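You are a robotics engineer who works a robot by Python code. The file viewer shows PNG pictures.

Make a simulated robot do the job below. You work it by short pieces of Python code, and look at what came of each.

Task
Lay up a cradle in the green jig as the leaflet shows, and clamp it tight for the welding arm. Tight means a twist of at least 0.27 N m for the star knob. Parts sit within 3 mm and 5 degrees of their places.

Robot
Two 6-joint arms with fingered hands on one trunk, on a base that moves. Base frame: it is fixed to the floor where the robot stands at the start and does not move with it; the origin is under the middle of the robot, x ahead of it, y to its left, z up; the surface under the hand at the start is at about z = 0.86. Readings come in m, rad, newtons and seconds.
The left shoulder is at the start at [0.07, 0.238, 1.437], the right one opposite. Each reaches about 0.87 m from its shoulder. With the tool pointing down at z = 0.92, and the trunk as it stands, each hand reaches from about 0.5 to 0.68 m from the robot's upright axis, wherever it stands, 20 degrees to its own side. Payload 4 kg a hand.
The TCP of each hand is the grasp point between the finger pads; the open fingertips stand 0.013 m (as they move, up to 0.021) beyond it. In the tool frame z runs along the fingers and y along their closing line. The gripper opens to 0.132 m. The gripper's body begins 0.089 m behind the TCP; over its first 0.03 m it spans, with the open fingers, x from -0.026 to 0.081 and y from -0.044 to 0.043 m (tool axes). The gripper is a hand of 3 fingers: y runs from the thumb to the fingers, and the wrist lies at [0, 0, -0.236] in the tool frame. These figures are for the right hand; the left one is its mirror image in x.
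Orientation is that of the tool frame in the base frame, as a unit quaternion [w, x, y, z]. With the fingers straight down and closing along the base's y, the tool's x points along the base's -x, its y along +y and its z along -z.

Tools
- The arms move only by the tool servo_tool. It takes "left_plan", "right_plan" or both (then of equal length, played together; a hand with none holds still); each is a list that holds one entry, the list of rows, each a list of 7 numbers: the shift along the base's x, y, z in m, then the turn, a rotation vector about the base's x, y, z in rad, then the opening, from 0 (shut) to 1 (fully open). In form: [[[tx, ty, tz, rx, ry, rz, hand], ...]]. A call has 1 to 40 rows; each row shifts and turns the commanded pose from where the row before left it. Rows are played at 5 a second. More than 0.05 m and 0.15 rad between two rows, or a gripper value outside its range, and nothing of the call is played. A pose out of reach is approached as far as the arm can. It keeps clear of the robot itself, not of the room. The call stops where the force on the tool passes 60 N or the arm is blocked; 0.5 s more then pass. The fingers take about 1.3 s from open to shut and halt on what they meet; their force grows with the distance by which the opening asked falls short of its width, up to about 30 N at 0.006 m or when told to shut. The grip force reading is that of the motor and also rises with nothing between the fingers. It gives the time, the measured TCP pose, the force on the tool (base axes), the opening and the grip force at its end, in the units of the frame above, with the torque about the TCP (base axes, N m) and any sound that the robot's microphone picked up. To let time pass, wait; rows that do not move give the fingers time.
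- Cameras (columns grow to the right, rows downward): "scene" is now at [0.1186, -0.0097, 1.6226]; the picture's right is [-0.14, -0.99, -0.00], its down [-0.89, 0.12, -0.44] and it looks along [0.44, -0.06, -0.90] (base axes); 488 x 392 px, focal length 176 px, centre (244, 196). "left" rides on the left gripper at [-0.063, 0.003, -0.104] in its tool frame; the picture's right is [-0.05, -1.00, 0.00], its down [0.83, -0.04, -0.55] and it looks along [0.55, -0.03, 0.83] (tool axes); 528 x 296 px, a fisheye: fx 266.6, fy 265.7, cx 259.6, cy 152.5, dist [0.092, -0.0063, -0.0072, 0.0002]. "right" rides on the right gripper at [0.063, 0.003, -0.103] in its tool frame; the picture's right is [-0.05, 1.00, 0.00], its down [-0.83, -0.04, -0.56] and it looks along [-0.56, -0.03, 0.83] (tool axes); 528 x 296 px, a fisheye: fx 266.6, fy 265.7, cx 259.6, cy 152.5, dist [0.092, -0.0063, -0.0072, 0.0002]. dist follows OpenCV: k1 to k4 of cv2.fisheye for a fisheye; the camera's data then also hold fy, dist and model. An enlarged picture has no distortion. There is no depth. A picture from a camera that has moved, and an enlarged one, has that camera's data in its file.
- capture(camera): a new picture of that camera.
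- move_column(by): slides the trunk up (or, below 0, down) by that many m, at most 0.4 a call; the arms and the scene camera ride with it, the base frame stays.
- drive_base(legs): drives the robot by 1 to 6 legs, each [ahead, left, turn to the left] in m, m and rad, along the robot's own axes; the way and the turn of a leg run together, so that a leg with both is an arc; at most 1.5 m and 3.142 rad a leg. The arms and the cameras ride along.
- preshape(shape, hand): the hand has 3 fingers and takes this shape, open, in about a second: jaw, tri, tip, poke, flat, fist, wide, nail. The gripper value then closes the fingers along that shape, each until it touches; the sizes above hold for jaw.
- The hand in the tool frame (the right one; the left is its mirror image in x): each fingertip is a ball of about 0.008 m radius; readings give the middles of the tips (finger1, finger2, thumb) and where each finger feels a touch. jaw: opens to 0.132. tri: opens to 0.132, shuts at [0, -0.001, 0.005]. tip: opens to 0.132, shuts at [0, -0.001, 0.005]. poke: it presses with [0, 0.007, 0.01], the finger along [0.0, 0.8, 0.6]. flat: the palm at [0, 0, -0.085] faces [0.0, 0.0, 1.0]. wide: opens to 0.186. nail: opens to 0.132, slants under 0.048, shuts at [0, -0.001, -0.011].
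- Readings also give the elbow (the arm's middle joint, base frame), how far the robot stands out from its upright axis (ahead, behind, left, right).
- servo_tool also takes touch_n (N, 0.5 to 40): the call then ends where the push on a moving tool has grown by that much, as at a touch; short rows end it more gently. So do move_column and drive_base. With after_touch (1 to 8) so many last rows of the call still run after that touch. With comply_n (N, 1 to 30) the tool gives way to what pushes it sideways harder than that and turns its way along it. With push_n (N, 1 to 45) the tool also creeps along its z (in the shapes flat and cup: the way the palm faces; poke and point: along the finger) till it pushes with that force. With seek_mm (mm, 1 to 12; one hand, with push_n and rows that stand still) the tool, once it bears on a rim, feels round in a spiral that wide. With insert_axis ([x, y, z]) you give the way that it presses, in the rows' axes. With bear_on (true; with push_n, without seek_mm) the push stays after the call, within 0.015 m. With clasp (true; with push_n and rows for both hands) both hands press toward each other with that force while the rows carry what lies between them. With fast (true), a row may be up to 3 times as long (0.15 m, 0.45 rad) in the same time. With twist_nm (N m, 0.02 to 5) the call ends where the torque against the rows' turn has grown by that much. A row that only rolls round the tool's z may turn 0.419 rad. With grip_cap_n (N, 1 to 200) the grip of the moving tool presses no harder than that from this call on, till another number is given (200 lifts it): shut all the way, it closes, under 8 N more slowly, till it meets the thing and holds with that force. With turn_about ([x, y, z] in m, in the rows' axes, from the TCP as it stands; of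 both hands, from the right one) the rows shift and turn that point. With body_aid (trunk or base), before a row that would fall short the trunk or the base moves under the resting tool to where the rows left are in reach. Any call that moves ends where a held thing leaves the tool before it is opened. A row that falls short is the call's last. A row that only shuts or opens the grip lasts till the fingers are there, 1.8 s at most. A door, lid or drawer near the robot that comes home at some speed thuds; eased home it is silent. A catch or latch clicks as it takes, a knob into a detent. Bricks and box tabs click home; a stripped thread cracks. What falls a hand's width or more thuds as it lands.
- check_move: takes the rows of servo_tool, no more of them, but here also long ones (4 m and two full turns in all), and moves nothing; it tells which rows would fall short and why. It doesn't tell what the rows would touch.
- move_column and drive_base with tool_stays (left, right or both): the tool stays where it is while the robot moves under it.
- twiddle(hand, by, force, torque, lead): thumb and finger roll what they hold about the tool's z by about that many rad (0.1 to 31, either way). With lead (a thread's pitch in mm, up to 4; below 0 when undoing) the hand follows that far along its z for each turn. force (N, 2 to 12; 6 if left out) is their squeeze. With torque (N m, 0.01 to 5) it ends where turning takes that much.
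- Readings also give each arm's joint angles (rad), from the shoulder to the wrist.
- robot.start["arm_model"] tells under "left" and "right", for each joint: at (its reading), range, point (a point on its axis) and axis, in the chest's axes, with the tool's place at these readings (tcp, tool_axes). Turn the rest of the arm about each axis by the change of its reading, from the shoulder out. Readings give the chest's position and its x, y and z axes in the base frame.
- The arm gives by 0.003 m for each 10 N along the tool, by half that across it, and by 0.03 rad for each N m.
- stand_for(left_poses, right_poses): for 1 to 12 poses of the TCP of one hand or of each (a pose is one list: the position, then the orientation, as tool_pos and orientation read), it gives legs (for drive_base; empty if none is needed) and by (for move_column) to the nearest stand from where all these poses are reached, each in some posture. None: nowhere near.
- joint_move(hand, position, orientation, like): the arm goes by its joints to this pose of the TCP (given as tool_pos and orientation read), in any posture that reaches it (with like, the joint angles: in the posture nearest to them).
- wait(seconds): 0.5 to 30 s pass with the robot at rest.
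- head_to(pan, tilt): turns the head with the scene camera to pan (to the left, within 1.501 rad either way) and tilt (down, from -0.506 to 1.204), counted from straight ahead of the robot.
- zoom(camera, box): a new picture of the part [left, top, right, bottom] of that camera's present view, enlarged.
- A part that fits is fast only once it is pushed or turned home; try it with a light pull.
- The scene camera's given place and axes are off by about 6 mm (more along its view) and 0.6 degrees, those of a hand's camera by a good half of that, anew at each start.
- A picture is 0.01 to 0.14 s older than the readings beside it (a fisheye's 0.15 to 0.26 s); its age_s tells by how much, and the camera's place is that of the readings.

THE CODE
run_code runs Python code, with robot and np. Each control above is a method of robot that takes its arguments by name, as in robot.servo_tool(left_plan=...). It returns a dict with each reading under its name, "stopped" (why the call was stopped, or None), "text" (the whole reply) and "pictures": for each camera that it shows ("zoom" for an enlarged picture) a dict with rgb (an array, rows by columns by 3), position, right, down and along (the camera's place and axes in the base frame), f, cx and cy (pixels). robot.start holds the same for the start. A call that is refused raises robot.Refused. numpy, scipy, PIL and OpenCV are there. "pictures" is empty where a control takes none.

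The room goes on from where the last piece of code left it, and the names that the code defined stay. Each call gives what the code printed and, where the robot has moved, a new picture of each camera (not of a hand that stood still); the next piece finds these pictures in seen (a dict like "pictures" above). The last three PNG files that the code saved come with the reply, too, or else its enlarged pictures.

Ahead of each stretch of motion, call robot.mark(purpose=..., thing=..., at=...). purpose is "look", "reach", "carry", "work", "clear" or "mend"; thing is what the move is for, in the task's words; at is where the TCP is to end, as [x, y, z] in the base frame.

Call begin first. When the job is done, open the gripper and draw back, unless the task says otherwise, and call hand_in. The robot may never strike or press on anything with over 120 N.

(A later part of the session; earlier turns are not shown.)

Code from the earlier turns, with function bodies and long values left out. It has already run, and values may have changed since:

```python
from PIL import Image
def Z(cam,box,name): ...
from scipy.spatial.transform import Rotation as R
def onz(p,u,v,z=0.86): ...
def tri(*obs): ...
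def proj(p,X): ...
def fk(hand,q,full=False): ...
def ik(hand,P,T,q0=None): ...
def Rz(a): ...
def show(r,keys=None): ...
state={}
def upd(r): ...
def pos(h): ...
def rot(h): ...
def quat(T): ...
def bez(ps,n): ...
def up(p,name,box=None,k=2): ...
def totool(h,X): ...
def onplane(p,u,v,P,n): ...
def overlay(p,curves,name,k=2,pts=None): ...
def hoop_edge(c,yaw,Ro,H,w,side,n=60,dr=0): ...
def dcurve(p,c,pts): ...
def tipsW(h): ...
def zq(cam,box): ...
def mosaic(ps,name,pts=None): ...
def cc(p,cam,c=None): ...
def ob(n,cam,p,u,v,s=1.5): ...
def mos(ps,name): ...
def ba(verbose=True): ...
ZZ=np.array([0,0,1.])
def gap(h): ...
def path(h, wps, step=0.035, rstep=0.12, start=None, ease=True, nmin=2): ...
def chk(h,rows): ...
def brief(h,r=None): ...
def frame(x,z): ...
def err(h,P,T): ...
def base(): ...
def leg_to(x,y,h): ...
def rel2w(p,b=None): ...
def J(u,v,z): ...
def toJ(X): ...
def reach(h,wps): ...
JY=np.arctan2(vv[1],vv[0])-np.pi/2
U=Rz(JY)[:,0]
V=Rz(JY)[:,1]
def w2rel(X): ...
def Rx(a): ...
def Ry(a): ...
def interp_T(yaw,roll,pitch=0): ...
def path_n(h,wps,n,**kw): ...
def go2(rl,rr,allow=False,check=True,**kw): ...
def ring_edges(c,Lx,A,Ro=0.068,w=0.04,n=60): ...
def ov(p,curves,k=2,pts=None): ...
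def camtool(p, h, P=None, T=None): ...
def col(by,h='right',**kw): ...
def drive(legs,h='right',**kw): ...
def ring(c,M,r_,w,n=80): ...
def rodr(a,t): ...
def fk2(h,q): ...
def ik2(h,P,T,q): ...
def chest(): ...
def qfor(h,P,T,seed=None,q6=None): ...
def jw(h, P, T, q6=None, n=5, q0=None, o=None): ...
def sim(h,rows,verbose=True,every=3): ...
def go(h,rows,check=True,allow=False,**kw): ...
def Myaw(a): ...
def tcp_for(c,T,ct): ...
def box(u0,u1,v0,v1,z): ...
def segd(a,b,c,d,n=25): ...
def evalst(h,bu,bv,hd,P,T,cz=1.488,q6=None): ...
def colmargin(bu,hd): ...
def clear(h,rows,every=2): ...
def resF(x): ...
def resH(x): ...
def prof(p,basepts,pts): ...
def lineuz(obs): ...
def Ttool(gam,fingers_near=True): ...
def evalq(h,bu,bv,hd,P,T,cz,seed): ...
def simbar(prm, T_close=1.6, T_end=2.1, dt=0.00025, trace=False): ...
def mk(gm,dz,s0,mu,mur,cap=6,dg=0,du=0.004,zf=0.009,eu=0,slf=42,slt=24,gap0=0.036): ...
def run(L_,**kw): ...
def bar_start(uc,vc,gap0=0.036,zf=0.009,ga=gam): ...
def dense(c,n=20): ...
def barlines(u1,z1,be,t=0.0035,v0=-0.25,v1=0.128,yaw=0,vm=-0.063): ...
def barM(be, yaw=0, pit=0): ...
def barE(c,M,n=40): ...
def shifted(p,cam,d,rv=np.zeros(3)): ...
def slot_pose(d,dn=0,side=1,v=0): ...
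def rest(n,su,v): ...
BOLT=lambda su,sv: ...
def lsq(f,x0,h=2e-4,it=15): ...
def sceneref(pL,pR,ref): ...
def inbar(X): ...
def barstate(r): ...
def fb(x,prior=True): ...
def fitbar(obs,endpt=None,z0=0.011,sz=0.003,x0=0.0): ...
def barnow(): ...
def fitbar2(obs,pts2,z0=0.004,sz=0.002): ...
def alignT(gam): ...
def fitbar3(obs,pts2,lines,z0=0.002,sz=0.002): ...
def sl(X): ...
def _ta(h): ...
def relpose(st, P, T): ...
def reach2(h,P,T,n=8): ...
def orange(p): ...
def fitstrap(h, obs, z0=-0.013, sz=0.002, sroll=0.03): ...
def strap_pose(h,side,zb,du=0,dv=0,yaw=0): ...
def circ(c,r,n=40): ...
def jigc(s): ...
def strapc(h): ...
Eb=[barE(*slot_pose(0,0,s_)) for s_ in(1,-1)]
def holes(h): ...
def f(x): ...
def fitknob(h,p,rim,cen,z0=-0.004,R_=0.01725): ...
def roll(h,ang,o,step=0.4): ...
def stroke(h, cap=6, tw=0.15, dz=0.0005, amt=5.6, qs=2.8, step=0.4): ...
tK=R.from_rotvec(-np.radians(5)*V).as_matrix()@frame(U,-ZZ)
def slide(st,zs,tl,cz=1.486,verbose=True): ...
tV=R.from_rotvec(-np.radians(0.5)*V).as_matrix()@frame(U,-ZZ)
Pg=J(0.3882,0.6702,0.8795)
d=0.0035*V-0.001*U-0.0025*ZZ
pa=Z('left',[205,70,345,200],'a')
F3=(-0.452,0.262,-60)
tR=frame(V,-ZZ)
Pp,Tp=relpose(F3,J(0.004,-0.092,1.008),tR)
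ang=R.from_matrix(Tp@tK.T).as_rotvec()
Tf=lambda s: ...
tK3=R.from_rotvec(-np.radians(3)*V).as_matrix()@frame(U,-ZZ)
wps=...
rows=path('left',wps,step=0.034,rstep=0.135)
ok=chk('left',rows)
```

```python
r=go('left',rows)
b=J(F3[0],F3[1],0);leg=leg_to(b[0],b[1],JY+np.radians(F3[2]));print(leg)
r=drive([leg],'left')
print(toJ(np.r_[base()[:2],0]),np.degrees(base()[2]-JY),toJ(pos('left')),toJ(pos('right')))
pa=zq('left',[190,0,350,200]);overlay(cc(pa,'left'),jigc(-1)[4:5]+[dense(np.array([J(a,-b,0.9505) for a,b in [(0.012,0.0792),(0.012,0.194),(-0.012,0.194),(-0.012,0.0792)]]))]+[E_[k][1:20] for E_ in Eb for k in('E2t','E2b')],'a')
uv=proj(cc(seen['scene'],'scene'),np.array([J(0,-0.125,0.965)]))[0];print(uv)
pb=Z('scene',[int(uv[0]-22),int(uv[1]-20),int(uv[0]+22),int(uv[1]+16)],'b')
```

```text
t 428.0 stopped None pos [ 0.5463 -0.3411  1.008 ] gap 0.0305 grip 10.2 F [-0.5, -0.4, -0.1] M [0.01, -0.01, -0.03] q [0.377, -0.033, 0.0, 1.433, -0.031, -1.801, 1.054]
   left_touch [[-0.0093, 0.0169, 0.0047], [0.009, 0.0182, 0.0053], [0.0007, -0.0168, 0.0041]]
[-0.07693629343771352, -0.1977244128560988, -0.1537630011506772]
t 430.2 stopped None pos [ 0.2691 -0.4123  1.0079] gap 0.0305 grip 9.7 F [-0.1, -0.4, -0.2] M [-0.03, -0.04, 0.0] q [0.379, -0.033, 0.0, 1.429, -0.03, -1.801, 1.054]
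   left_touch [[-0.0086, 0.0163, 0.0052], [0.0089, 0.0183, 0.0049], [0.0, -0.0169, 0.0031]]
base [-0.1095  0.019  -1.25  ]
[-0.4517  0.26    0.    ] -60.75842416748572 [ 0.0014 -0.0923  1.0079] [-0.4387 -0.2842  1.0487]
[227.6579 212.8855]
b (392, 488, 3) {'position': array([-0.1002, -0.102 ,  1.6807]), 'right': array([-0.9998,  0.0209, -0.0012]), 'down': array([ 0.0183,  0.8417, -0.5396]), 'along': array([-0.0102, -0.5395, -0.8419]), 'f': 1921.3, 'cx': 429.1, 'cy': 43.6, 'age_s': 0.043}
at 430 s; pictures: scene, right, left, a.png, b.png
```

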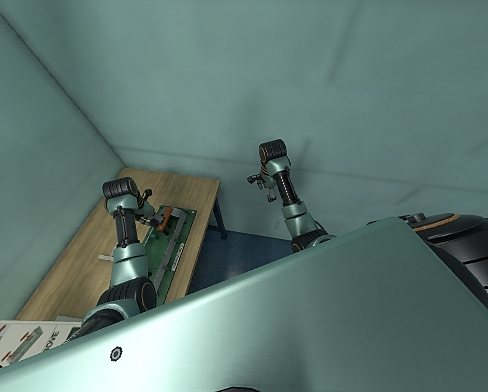

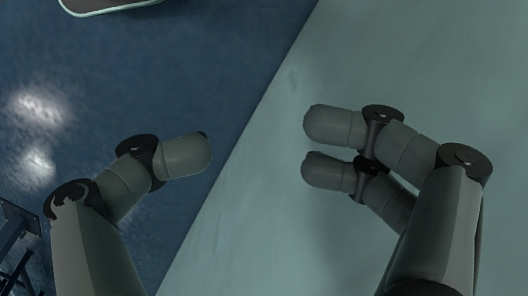

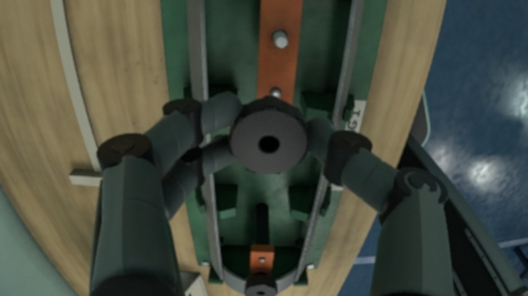

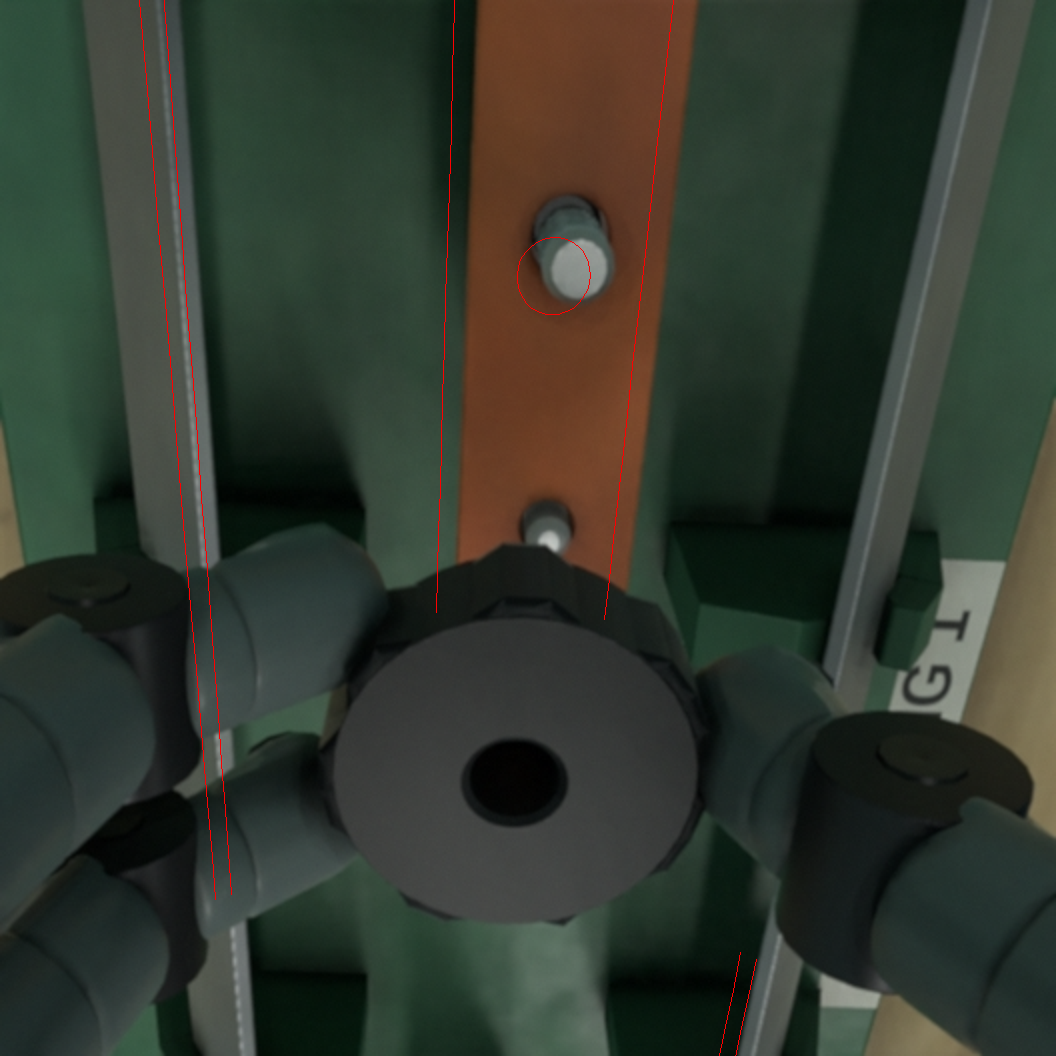

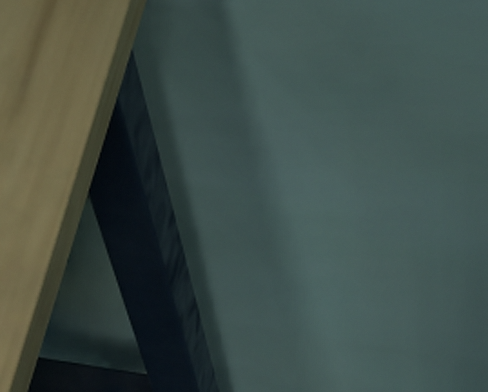

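```python
qa=cc(pa,'left')
sd=toJ(onz(qa,578/2,268/2,0.9675));pn=toJ(onz(qa,548/2,540/2,0.954))
rim=np.array([(333,768),(698,768),(515,617),(520,924),(390,660),(640,660),(387,879),(645,877)])/2
kc2,ka2=fitknob('left',pa,rim,np.array((515,782))/2,z0=-0.0045)
kw=toJ(pos('left')+rot('left')@kc2);print('stud',sd,'pin',pn,'knob top',kw,'offset',sd-kw)
ed=[toJ(onz(qa,a/2,b/2,0.9505)) for a,b in [(473,100),(688,100),(461,450),(645,450)]];print('strap mid u - stud u',[(ed[0][0]+ed[1][0])/2-sd[0],(ed[2][0]+ed[3][0])/2-sd[0]])
pref=zq('left',[200,0,360,60]);Image.fromarray(pref['rgb']).save('b.png')
Pq=pos('left')+(sd-kw)[0]*U+(sd-kw)[1]*V;Pq[2]=0.990
rows=path('left',[(Pq+0.008*ZZ+0.008*V,tR,0),(Pq,tR,0)],step=0.012)
r=go('left',rows)
print(toJ(Pq),toJ(pos('left')))
pa=zq('left',[190,0,350,200]);pref2=zq('left',[200,0,360,60]);mos([pa,pref2],'a')
```

```text
knob top tool [ 0.0014  0.0018 -0.0063] tilt [ 1.4 -0.7] [ 0.3  0.4  0.1  0.2 -0.1 -0.6 -0.1 -0.2 -0.2  0.4 -0.6  0.5 -0.3]
stud [-0.0026 -0.1285  0.9675] pin [-0.0027 -0.092   0.954 ] knob top [ 0.0032 -0.0908  1.0142] offset [-0.0058 -0.0377 -0.0467]
strap mid u - stud u [np.float64(-7.532401048126851e-05), np.float64(-0.00011316604283162068)]
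t 432.1 stopped None pos [ 0.2598 -0.4459  0.99  ] gap 0.0305 grip 10.2 F [0.4, 0.0, -0.1] M [-0.01, -0.01, -0.02] q [0.48, -0.079, 0.0, 1.216, -0.068, -1.695, 1.084]
   left_touch [[-0.0091, 0.0168, 0.0047], [0.009, 0.0173, 0.0045], [0.0002, -0.0171, 0.0037]]
[-0.0044 -0.13    0.99  ] [-0.0014 -0.127   0.99  ]
at 432 s; pictures: scene, left, b.png, a.png
```

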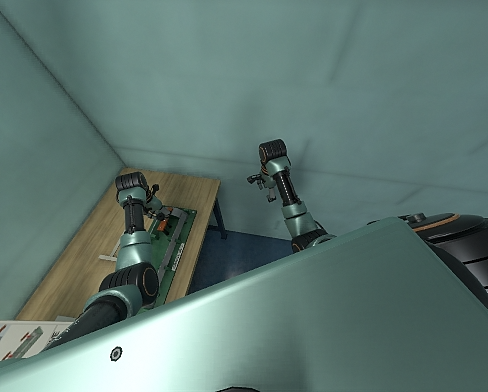

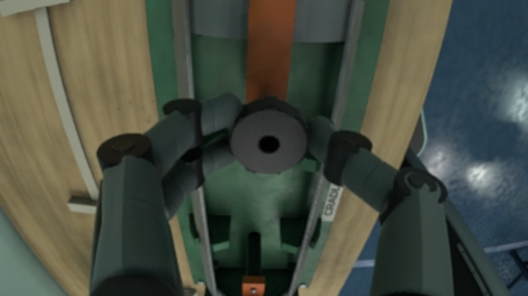

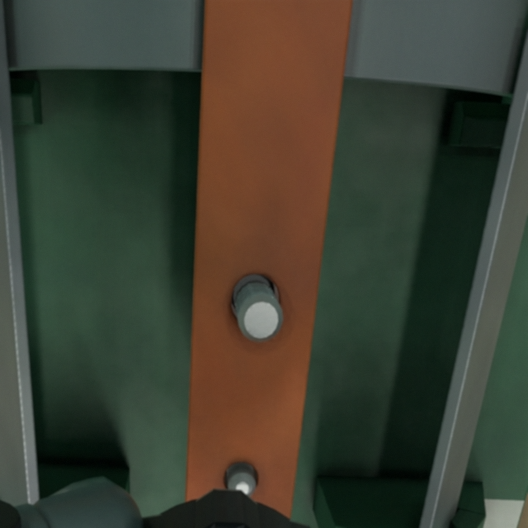

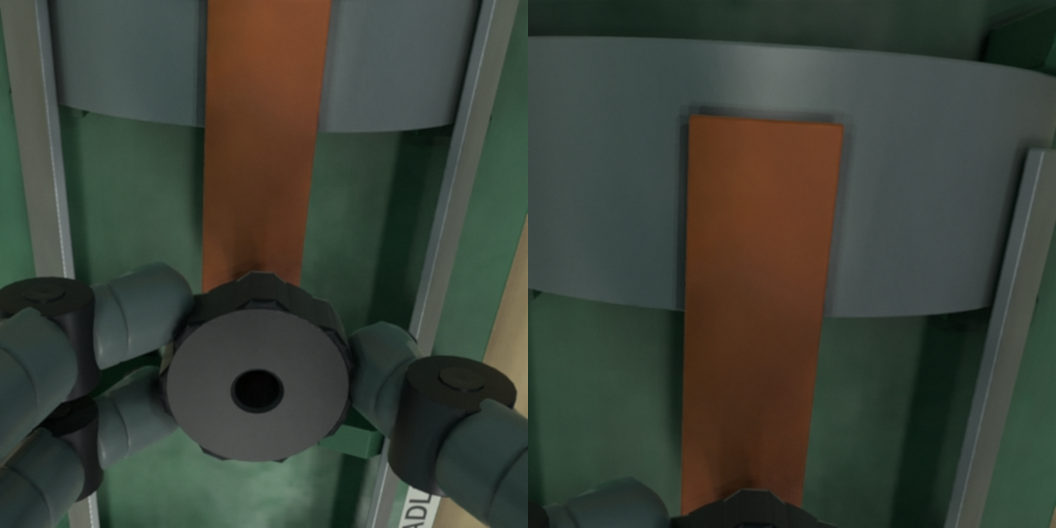

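```python
q0=cc(pref,'left');qa=cc(pa,'left')
s0=toJ(onz(q0,262,319,0.9675));h0=np.mean([toJ(onz(q0,a,b,0.939)) for a,b in [(197,71),(350,77)]],0)
h1=np.mean([toJ(onz(qa,a,b,0.939)) for a,b in [(200,127),(325,132)]],0)
e1=np.mean([toJ(onz(qa,a,b,0.9505)) for a,b in [(205,127),(317,131),(203,250),(304,250)]],0)
q2=cc(pref2,'left');pe=np.mean([toJ(onz(q2,a,b,0.9505)) for a,b in [(690-528,119),(843-528,128)]],0)
kc4,_=fitknob('left',pa,rim,np.array((515,782))/2,z0=-0.0045)
kw=toJ(pos('left')+rot('left')@kc4)
sd=np.array([e1[0]+0.0001,h1[1]+s0[1]-h0[1]]);print('stud',sd,'by plain end',pe[1]+0.0663,'knob',kw,'offset',sd-kw[:2])
z=rot('left')[:,2];print(z@U,z@V)
```

```text
knob top tool [-0.0014  0.0024 -0.0041] tilt [ 1.4 -0.8] [ 0.2  0.3  0.2  0.3 -0.1 -0.6 -0.1 -0.2 -0.2  0.4  0.1  0.5 -0.3]
stud [ 0.0016 -0.1284] by plain end -0.12785219021920494 knob [ 0.0009 -0.1284  0.9941] offset [0.0006 0.    ]
-0.001272043307588314 -0.0015434123996134063
at 432 s; pictures: none, as the robot has not moved
```

```python
d=0.0007*U-0.003*ZZ
rows=[list(d/2)+[0,0,0,0]]*2+[[0,0,-0.002,0,0,0,0]]*10
r=go('left',rows,touch_n=3,allow=True)
print(toJ(pos('left')),np.array(state['left_fingertips']))
pa=Z('left',[190,0,350,200],'a')
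pb=Z('scene',[140,200,190,245],'b')
```

```text
t 434.5 stopped stopped in row 9 (left hand): the force on the tool changed by as much as was asked; the commanded pose now lies on the row's line, as far along as the tool got pos [ 0.2591 -0.4474  0.9743] gap 0.03 grip 9.5 F [-0.7, -2.3, -1.3] M [0.0, -0.03, -0.02] q [0.482, -0.075, 0.0, 1.168, -0.066, -1.648, 1.086]
   left_touch [[-0.0092, 0.0171, 0.005], [0.0094, 0.018, 0.0044], [0.0005, -0.0175, 0.0042]]
   stopped in row 9 (left hand) the force on the tool changed by as much as was asked; the commanded pose now lies on the row's line, as far along as the tool got
[-0.0018 -0.1286  0.9743] [[-0.0119  0.0218  0.0051]
 [ 0.0126  0.0231  0.0049]
 [ 0.0003 -0.0244  0.0045]]
a (528, 528, 3) {'position': array([ 0.2523, -0.51  ,  1.0779]), 'right': array([-0.991 ,  0.1343,  0.0008]), 'down': array([0.112 , 0.8234, 0.5562]), 'along': array([ 0.0741,  0.5513, -0.831 ]), 'f': 635.7, 'cx': 234.6, 'cy': 409.9, 'age_s': 0.213}
b (392, 488, 3) {'position': array([-0.0968, -0.1036,  1.6805]), 'right': array([-0.9998,  0.0206,  0.0008]), 'down': array([ 0.0169,  0.8422, -0.5389]), 'along': array([-0.0118, -0.5387, -0.8424]), 'f': 1537.1, 'cx': 932.2, 'cy': -34.8, 'age_s': 0.045}
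at 434 s; pictures: scene, left, a.png, b.png
```

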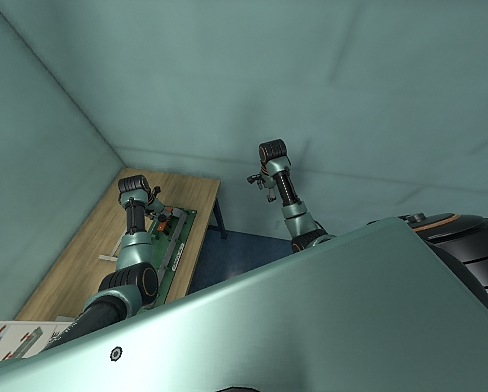

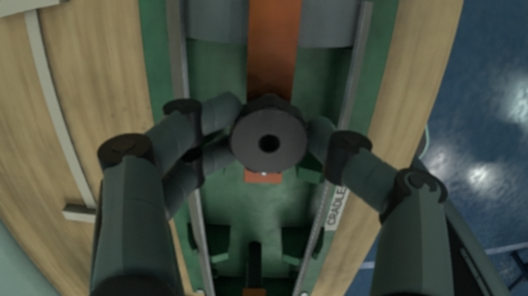

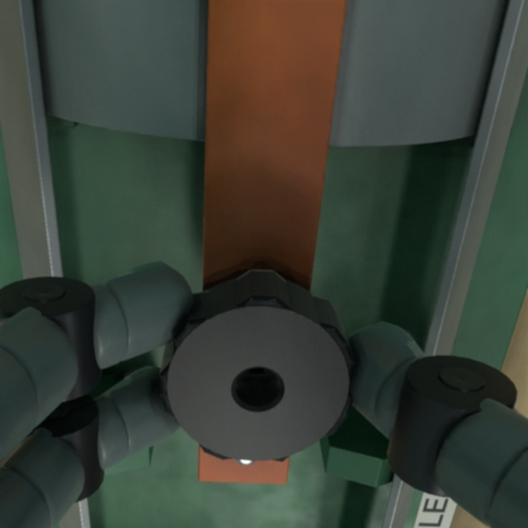

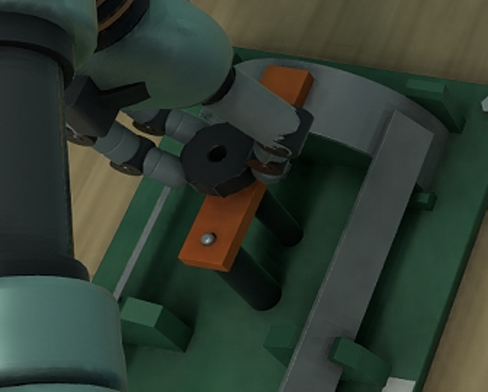

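```python
robot.mark(purpose='work',thing='second star knob',at=[float(a) for a in pos('left')-0.003*ZZ])
r=go('left',[[-0.0002,-0.0006,-0.0012,0,0,0,0]],grip_cap_n=6)
r=go('left',roll('left',state['left_joint angles'][6]+2.85,0),twist_nm=0.15,allow=True)
print(toJ(pos('left')))
pa=Z('left',[190,0,350,200],'a')
pb=Z('scene',[148,205,178,232],'b')
```

```text
t 435.1 stopped None pos [ 0.2589 -0.4475  0.974 ] gap 0.0304 grip 6.4 F [1.7, -1.0, 1.1] M [-0.01, -0.02, -0.01] q [0.483, -0.077, 0.0, 1.161, -0.068, -1.644, 1.087]
   left_touch [[-0.0081, 0.0167, 0.0047], [0.0089, 0.0178, 0.0055], [-0.0004, -0.0171, 0.0041]]
t 437.9 stopped None pos [ 0.2618 -0.4468  0.9743] gap 0.0307 grip 6.6 F [4.5, 1.6, -1.5] M [0.03, -0.03, 0.05] q [0.48, -0.075, 0.0, 1.168, -0.07, -1.644, -2.859]
   left_touch [[-0.0079, 0.0156, 0.0052], [0.0081, 0.0164, 0.0052], [-0.0006, -0.0176, 0.0039]]
[ 0.0007 -0.1275  0.9743]
a (528, 528, 3) {'position': array([ 0.313 , -0.4108,  1.0784]), 'right': array([ 0.5923, -0.8057,  0.0045]), 'down': array([-0.6726, -0.4914,  0.5533]), 'along': array([-0.4436, -0.3308, -0.833 ]), 'f': 635.7, 'cx': 234.6, 'cy': 409.9, 'age_s': 0.221}
b (392, 488, 3) {'position': array([-0.0955, -0.1023,  1.6806]), 'right': array([-0.9998,  0.0206,  0.0015]), 'down': array([ 0.0165,  0.8418, -0.5396]), 'along': array([-0.0124, -0.5394, -0.8419]), 'f': 2561.8, 'cx': 1420.0, 'cy': -130.7, 'age_s': 0.019}
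at 438 s; pictures: scene, left, a.png, b.png
```

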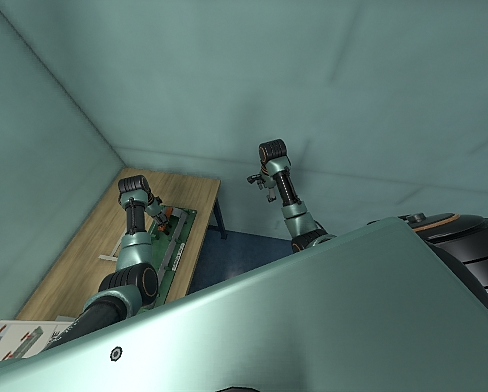

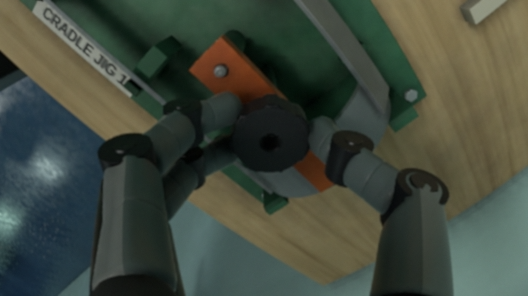

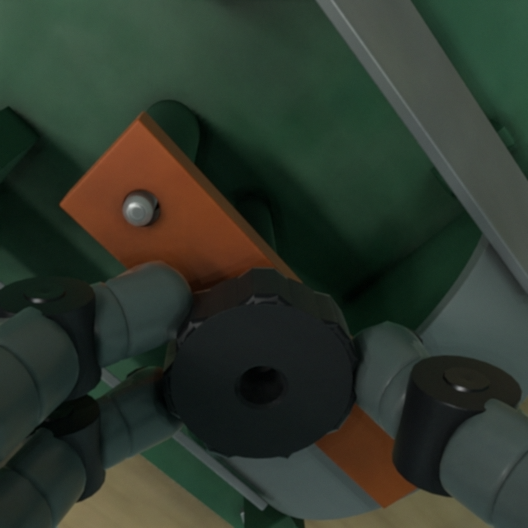

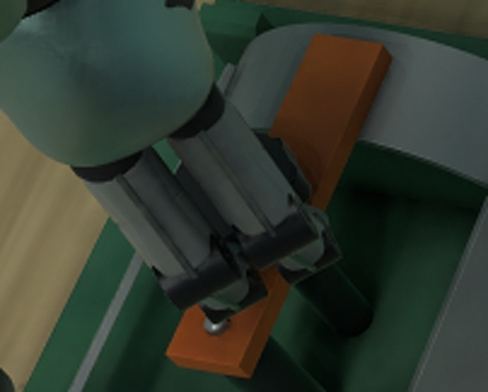

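```python
def stroke2(h,sh,cap=6,tw=0.15,amt=5.7,qs=2.85):
    q6=state[h+'_joint angles'][6]
    rows=[[0,0,0,0,0,0,0.37]]+roll(h,-(qs-q6),0.37)+[list(sh)+[0,0,0,0.0],[0,0,0,0,0,0,0.0]]
    go(h,rows,grip_cap_n=cap)
    return go(h,roll(h,amt,0),twist_nm=tw,allow=True)
r=stroke2('left',[0.0015,0.0003,-0.0012]);print(toJ(pos('left')))
if not r['stopped']:
    r=stroke2('left',[0,0,-0.001]);print(toJ(pos('left')))
pa=Z('left',[190,0,350,200],'a')
```

```text
t 443.8 stopped None pos [ 0.2608 -0.4481  0.9719] gap 0.0316 grip 0.1 F [1.0, -0.1, 0.4] M [0.0, 0.0, 0.0] q [0.48, -0.072, 0.0, 1.164, -0.061, -1.641, 2.855]
   left_touch [[-0.0072, 0.0174, 0.0049], None, [0.0001, -0.0189, 0.0042]]
t 447.9 stopped None pos [ 0.2607 -0.4464  0.9724] gap 0.0311 grip 5.0 F [-1.0, -0.5, -1.5] M [0.0, -0.01, 0.03] q [0.483, -0.072, 0.0, 1.159, -0.063, -1.642, -2.843]
   left_touch [[-0.0093, 0.0163, 0.0052], [0.0072, 0.0165, 0.0054], [0.0008, -0.0191, 0.0034]]
[-0.0005 -0.1273  0.9724]
t 453.8 stopped None pos [ 0.2611 -0.4485  0.9723] gap 0.0318 grip 4.0 F [0.7, -1.4, 1.8] M [-0.02, 0.01, 0.02] q [0.487, -0.072, 0.0, 1.152, -0.061, -1.641, 2.85]
   left_touch [[-0.0097, 0.0175, 0.004], [0.0081, 0.018, 0.005], [0.0012, -0.0181, 0.0035]]
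t 457.5 stopped None pos [ 0.2623 -0.4474  0.9713] gap 0.0314 grip 6.0 F [1.5, 1.5, 0.0] M [-0.01, 0.02, 0.02] q [0.483, -0.072, 0.0, 1.154, -0.059, -1.637, -2.847]
   left_touch [[-0.0097, 0.017, 0.0039], [0.0088, 0.0178, 0.0048], [0.0008, -0.0174, 0.0042]]
[ 0.0013 -0.128   0.9713]
a (528, 528, 3) {'position': array([ 0.3132, -0.4115,  1.0743]), 'right': array([ 0.6008, -0.7994, -0.0029]), 'down': array([-0.6628, -0.5001,  0.5572]), 'along': array([-0.4468, -0.3328, -0.8304]), 'f': 635.7, 'cx': 234.6, 'cy': 409.9, 'age_s': 0.219}
at 458 s; pictures: scene, a.png
```

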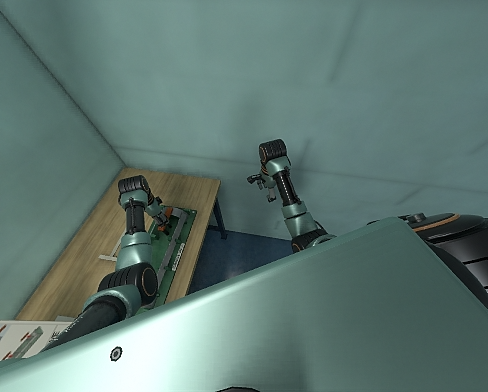

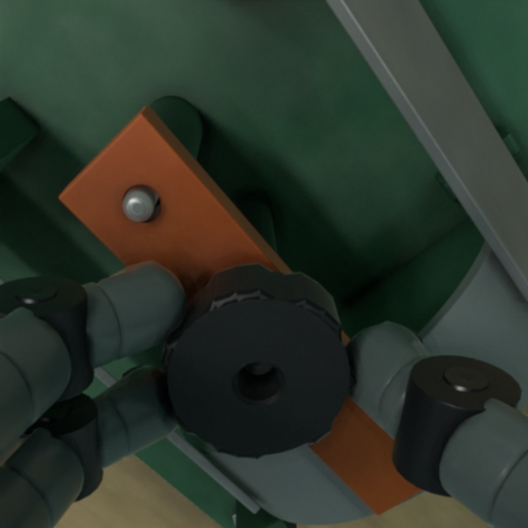

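```python
r=stroke2('left',[0,0,-0.0003]);print(toJ(pos('left')))
if not r['stopped']:
    r=stroke2('left',[0,0,0]);print(toJ(pos('left')))
pa=Z('left',[190,0,350,200],'a')
```

```text
t 463.6 stopped None pos [ 0.2618 -0.4478  0.9708] gap 0.0308 grip 5.9 F [-0.1, -0.4, -0.2] M [0.04, 0.02, 0.0] q [0.485, -0.068, 0.0, 1.152, -0.054, -1.634, 2.843]
   left_touch [[-0.0089, 0.0178, 0.0055], [0.0105, 0.0179, 0.0052], [-0.0013, -0.0183, 0.0034]]
t 467.3 stopped None pos [ 0.2618 -0.4473  0.9709] gap 0.0308 grip 6.3 F [-0.6, -0.5, 0.1] M [0.01, 0.01, 0.03] q [0.487, -0.068, 0.0, 1.148, -0.054, -1.637, -2.854]
   left_touch [[-0.0074, 0.0176, 0.0056], [0.0084, 0.0169, 0.0052], [-0.0011, -0.018, 0.0046]]
[ 0.0008 -0.128   0.9709]
t 473.4 stopped None pos [ 0.2621 -0.4474  0.9708] gap 0.0291 grip 5.3 F [-0.9, 0.5, 0.7] M [0.04, 0.0, -0.03] q [0.487, -0.07, 0.0, 1.147, -0.058, -1.635, 2.85]
   left_mean force [-0.31, -0.05, 0.0]
   left_touch [[-0.0073, 0.018, 0.0051], [0.0091, 0.0178, 0.0052], [-0.0008, -0.0173, 0.0045]]
   right_mean force [0.27, -0.05, -0.18]
t 477.1 stopped stopped in row 16 (left hand): the torque grew by the amount asked; the commanded pose is now the measured one pos [ 0.2622 -0.4477  0.9704] gap 0.0295 grip 5.7 F [0.5, 0.8, 0.0] M [0.03, 0.01, -0.03] q [0.489, -0.072, 0.0, 1.145, -0.063, -1.632, -2.717]
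   left_touch [[-0.0093, 0.0181, 0.0065], [0.0086, 0.0178, 0.0053], [0.0001, -0.0171, 0.0038]]
   stopped in row 16 (left hand) the torque grew by the amount asked; the commanded pose is now the measured one
[ 0.0013 -0.1283  0.9704]
a (528, 528, 3) {'position': array([ 0.306 , -0.406 ,  1.0747]), 'right': array([ 0.6989, -0.7152, -0.0003]), 'down': array([-0.5941, -0.5809,  0.5565]), 'along': array([-0.3982, -0.3887, -0.8309]), 'f': 635.7, 'cx': 234.6, 'cy': 409.9, 'age_s': 0.231}
at 477 s; pictures: scene, left, a.png
```

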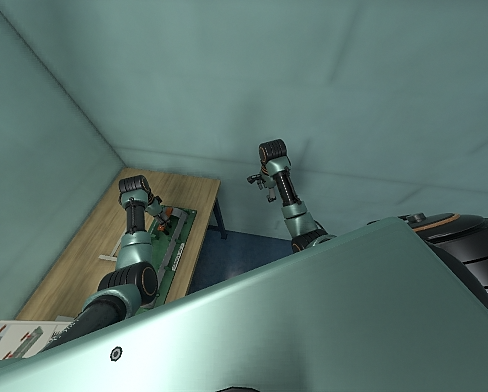

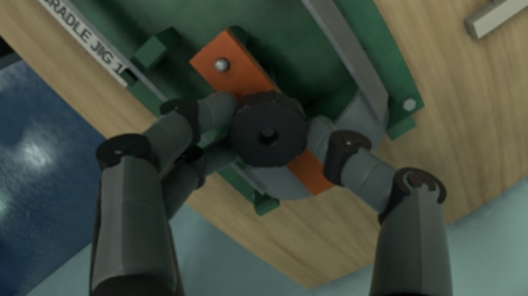

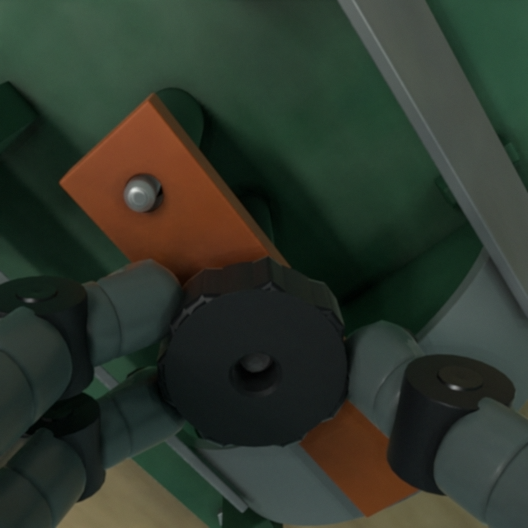

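```python
rows=[[0,0,0,0,0,0,0.37]]+roll('left',-1.1,0.37)+[[0,0,0.0007,0,0,0,0.0]]+[[0,0,0,0,0,0,0.0]]*3
r=go('left',rows,grip_cap_n=24)
pa0=zq('left',[215,85,325,195])
z=rot('left')[:,2]
r=go('left',[[0,0,0]+[float(a) for a in z*0.05]+[0]]*23,twist_nm=0.36,allow=True)
print(toJ(pos('left')),np.array(state['left_fingertips']))
pa1=zq('left',[215,85,325,195]);mos([pa0,pa1],'a')
```

```text
t 481.0 stopped None pos [ 0.2629 -0.4495  0.972 ] gap 0.0308 grip 17.3 F [-0.7, -1.0, -0.2] M [0.0, 0.04, -0.02] q [0.485, -0.075, 0.0, 1.15, -0.068, -1.63, -1.621]
   left_mean force [-0.84, 0.11, 0.02]
   left_touch [[-0.0091, 0.0177, 0.0045], [0.0098, 0.0129, 0.0053], [-0.0004, -0.0195, 0.0037]]
   right_mean force [-0.21, 0.2, -0.24]
t 484.6 stopped stopped in row 11 (left hand): the torque grew by the amount asked; the commanded pose is now the measured one pos [ 0.2604 -0.4483  0.971 ] gap 0.03 grip 24.1 F [-0.6, -0.8, -0.5] M [-0.01, 0.04, 0.25] q [0.489, -0.077, 0.0, 1.145, -0.07, -1.632, -2.108]
   left_touch [[-0.0092, 0.017, 0.0049], [0.0092, 0.0135, 0.0044], [0.0001, -0.019, 0.0039]]
   stopped in row 11 (left hand) the torque grew by the amount asked; the commanded pose is now the measured one
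[-0.0004 -0.1293  0.971 ] [[-0.0117  0.0207  0.0051]
 [ 0.0113  0.0173  0.005 ]
 [-0.0001 -0.0253  0.0036]]
at 485 s; pictures: scene, left, a.png
```

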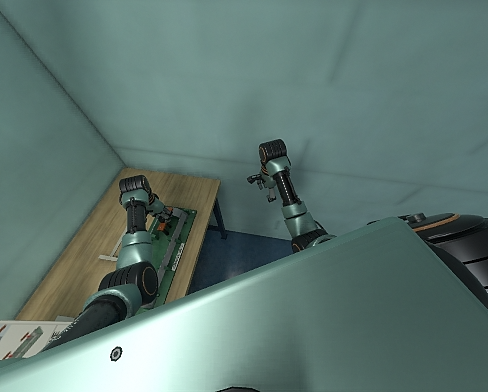

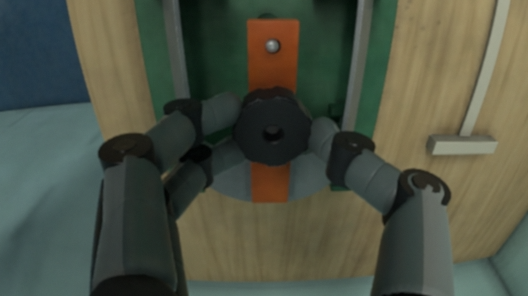

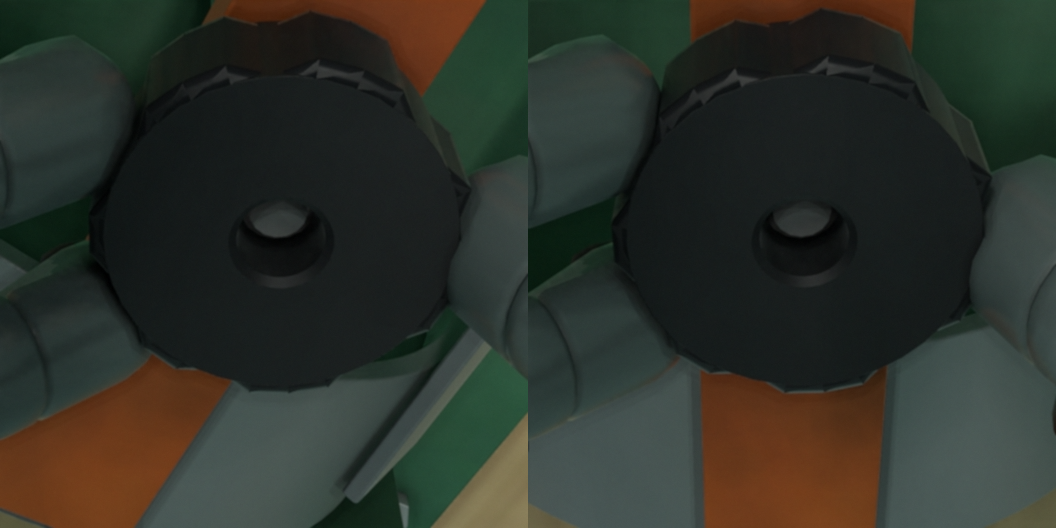

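```python
P0,T0=pos('left'),rot('left')
robot.mark(purpose='clear',thing='second star knob',at=[float(a) for a in J(-0.2,-0.05,1.04)])
rows=[[0,0,0,0,0,0,0.42]]*2+path('left',[(P0+0.03*ZZ,T0,0.45),(J(0.0,-0.07,1.04),T0,0.6)],step=0.022,start=(P0,T0,0.42))
r=go('left',rows,grip_cap_n=200)
pr=robot.capture(camera='right')['pictures']['right']
print([toJ(onz(cc(pr,'right'),*a,0)).round(2) for a in [(40,215),(5,197),(45,232)]])
pz=Z('right',[0,0,528,296],'a')
pa=Z('left',[130,0,400,200],'b')
```

```text
t 487.5 stopped None pos [ 0.2712 -0.3902  1.0406] gap 0.0776 grip 0.1 F [-0.7, 0.2, -0.1] M [-0.02, 0.02, -0.01] q [0.34, -0.021, 0.0, 1.59, -0.026, -1.925, -2.149]
[array([-2.42,  0.67,  0.  ]), array([-2.42,  1.03,  0.  ]), array([-2.66,  0.65,  0.  ])]
a (528, 528, 3) {'position': array([-0.1347, -0.5009,  1.1529]), 'right': array([ 0.2757, -0.9612, -0.003 ]), 'down': array([-0.7966, -0.2302,  0.559 ]), 'along': array([-0.538 , -0.1518, -0.8292]), 'f': 172.9, 'cx': 255.4, 'cy': 269.7, 'age_s': 0.217}
b (528, 528, 3) {'position': array([ 0.2838, -0.3284,  1.1445]), 'right': array([ 0.9809, -0.1945,  0.0044]), 'down': array([-0.1641, -0.8152,  0.5555]), 'along': array([-0.1044, -0.5456, -0.8315]), 'f': 444.4, 'cx': 251.6, 'cy': 371.3, 'age_s': 0.221}
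at 488 s; pictures: scene, left, a.png, b.png
```

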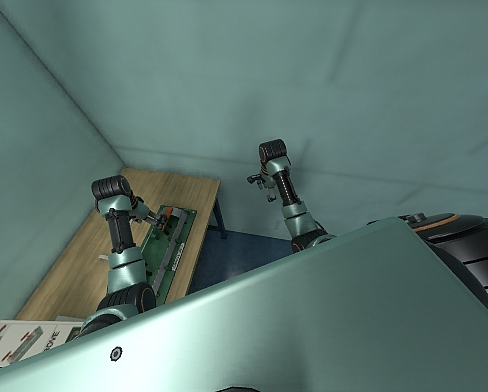

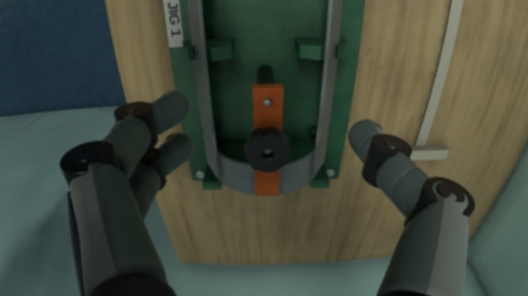

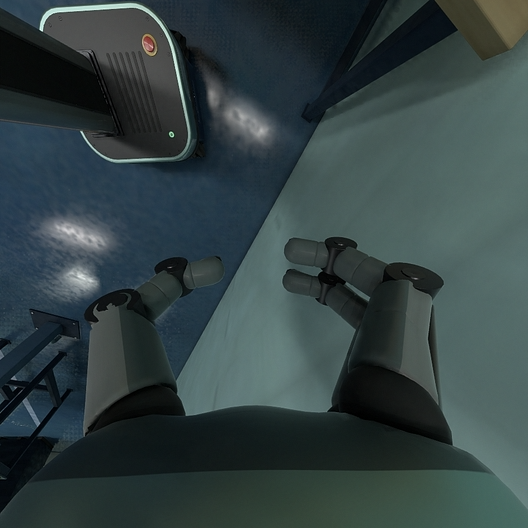

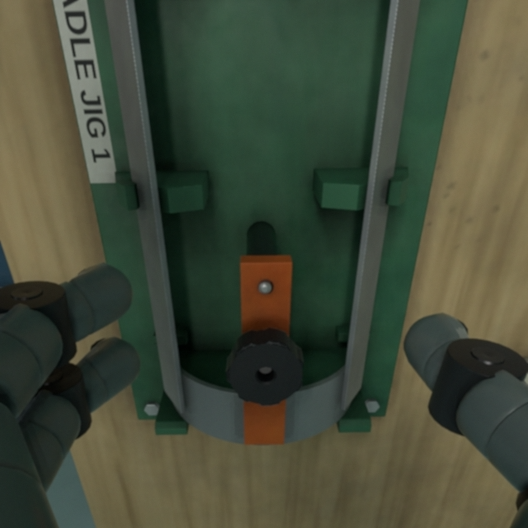

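```python
b=J(-0.73,0.14,0);leg=leg_to(b[0],b[1],JY+np.radians(-14));print(leg)
b0=base();rl_=w2rel(pos('left'));rr_=w2rel(pos('right'));mv=1
for s in np.linspace(0,1,6):
    t=leg[2]*s;v_=np.array(leg[:2])*s;d=Rz(b0[2]+t/2)[:2,:2]@v_*np.sinc(t/2/np.pi);O_=np.r_[b0[:2]+d,0];B_=Rz(b0[2]+t)
    print(round(s,1),toJ(O_)[:2].round(3),'L',toJ(O_+B_@rl_).round(3),'R',toJ(O_+B_@rr_).round(3));mv=min(mv,toJ(O_+B_@rr_)[1])
assert mv>-0.35
r=drive([leg],'left')
ps=robot.capture(camera='scene')['pictures']['scene']
uv=proj(cc(ps,'scene'),np.array([J(0,0,0.91)]))[0];print(uv)
pj=Z('scene',[int(uv[0]-52),int(uv[1]-38),int(uv[0]+52),int(uv[1]+38)],'a')
```

```text
[-0.15257100809422722, -0.2718157992042742, 0.8160884547667143]
0.0 [-0.452  0.26 ] L [-0.001 -0.07   1.041] R [-0.437 -0.284  1.049]
0.2 [-0.514  0.255] L [-0.015  0.002  1.041] R [-0.411 -0.279  1.049]
0.4 [-0.574  0.24 ] L [-0.041  0.072  1.041] R [-0.386 -0.27   1.049]
0.6 [-0.631  0.215] L [-0.078  0.136  1.041] R [-0.363 -0.257  1.049]
0.8 [-0.684  0.182] L [-0.125  0.193  1.041] R [-0.342 -0.241  1.049]
1.0 [-0.73  0.14] L [-0.181  0.242  1.041] R [-0.324 -0.222  1.049]
t 490.3 stopped None pos [ 0.1576 -0.0442  1.0386] gap 0.0776 grip 0.1 F [0.2, 0.4, 0.4] M [0.0, 0.02, -0.03] q [0.34, -0.023, 0.0, 1.592, -0.026, -1.927, -2.149]
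base [-0.4098 -0.0423 -0.415 ]
[196.2998 185.0001]
a (392, 488, 3) {'position': array([-0.3043, -0.1163,  1.6806]), 'right': array([-0.6971, -0.717 ,  0.0017]), 'down': array([-0.6044,  0.5864, -0.5393]), 'along': array([ 0.3857, -0.377 , -0.8421]), 'f': 828.0, 'cx': 469.2, 'cy': 247.6, 'age_s': 0.03}
at 490 s; pictures: scene, right, left, a.png
```

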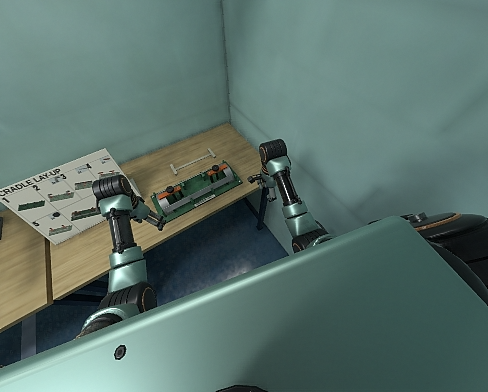

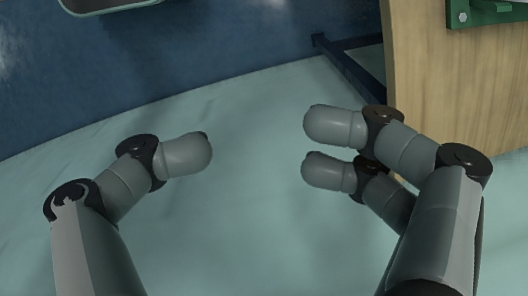

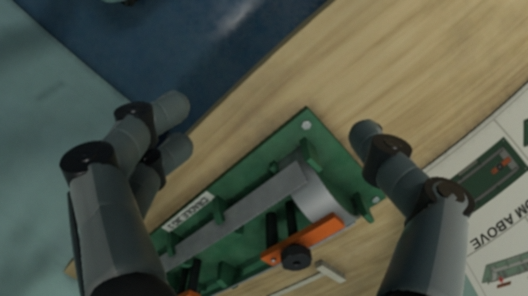

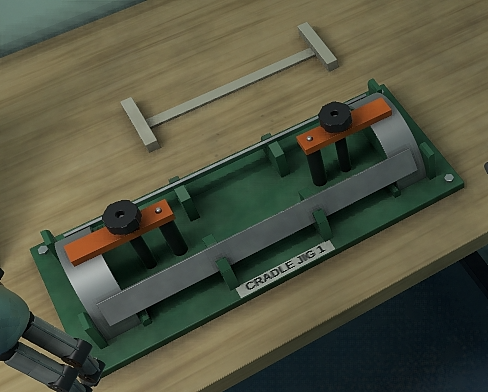

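```python
def nominal():
    cur=[]
    for s_ in(1,-1):
        E_=barE(*slot_pose(0,0,s_));cur.append(np.vstack([E_['E2t'],E_['E1t'][::-1],E_['E2t'][:1]]) if s_<0 else E_['E2t'])
        cur.append(dense(np.array([J(a,s_*b,0.9505) for a,b in [(0.012,0.0792),(0.012,0.194),(-0.012,0.194),(-0.012,0.0792),(0.012,0.0792)]])))
        cur.append(circ(J(0,s_*0.1277,0.9725),0.0175))
        for v_ in(0.1636,0.2036):
            cur.append(np.array([J(-0.068*np.cos(t),s_*v_,0.8725+0.068*np.sin(t)) for t in np.linspace(0,2.1,30)]))
    return cur
bp=np.array([BOLT(a,b) for a in(1,-1) for b in(1,-1)])
for nm,s_ in (('a',1),('b',-1)):
    uv=proj(cc(ps,'scene'),np.array([J(0,s_*0.15,0.915)]))[0]
    p_=zq('scene',[int(uv[0]-26),int(uv[1]-21),int(uv[0]+26),int(uv[1]+21)]);overlay(cc(p_,'scene'),nominal(),nm,pts=bp)
pl_=Z('left',[245,155,365,285],'c')
```

```text
c (528, 528, 3) {'position': array([0.1195, 0.0069, 1.1439]), 'right': array([0.8111, 0.585 , 0.0032]), 'down': array([ 0.4849, -0.6754,  0.5556]), 'along': array([ 0.3272, -0.4491, -0.8314]), 'f': 969.2, 'cx': 79.0, 'cy': -9.4, 'age_s': 0.231}
at 490 s; pictures: a.png, b.png, c.png
```

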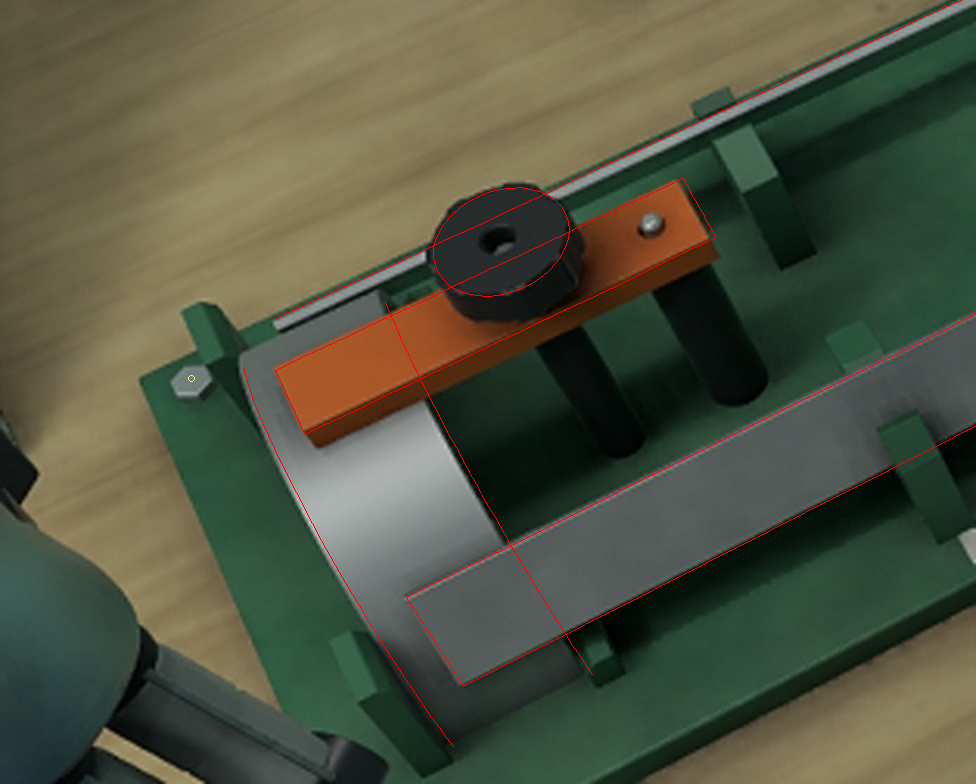

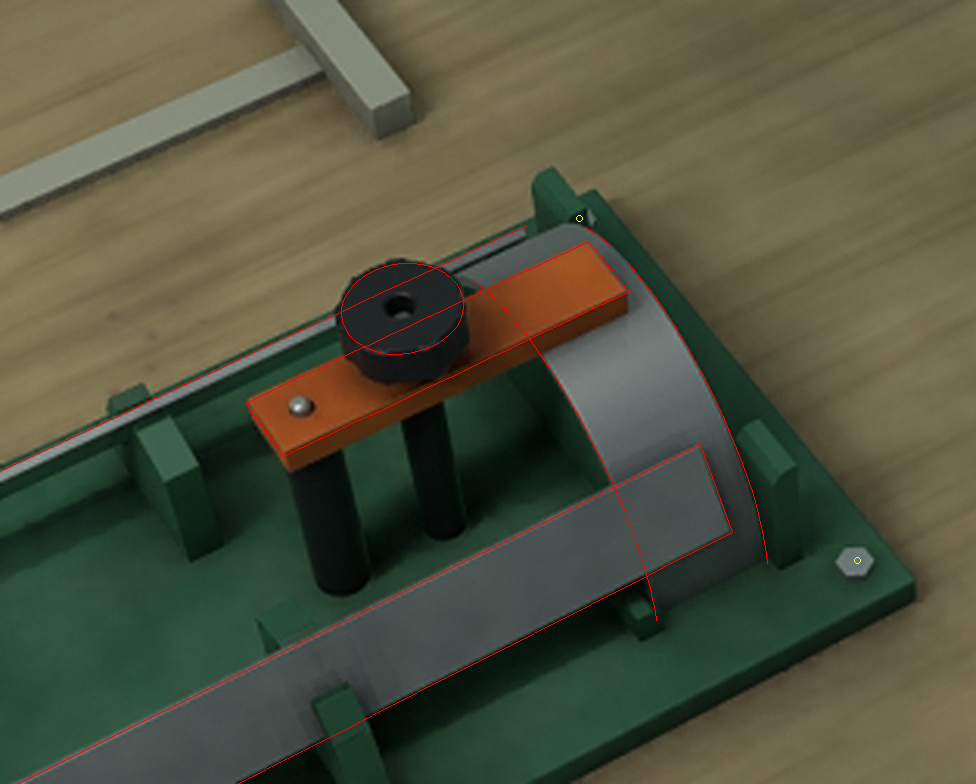

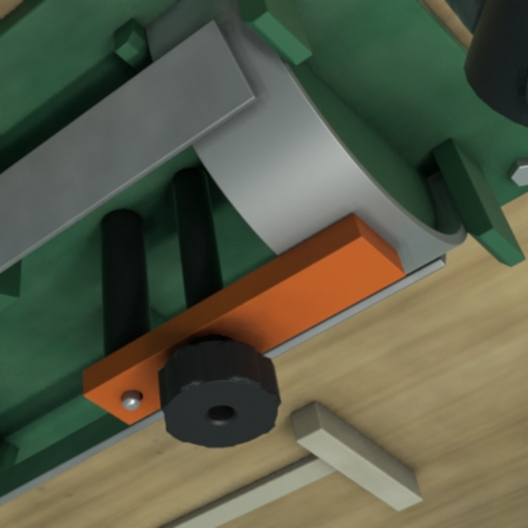

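Request:
hand_in()

```text
Handed in.
```

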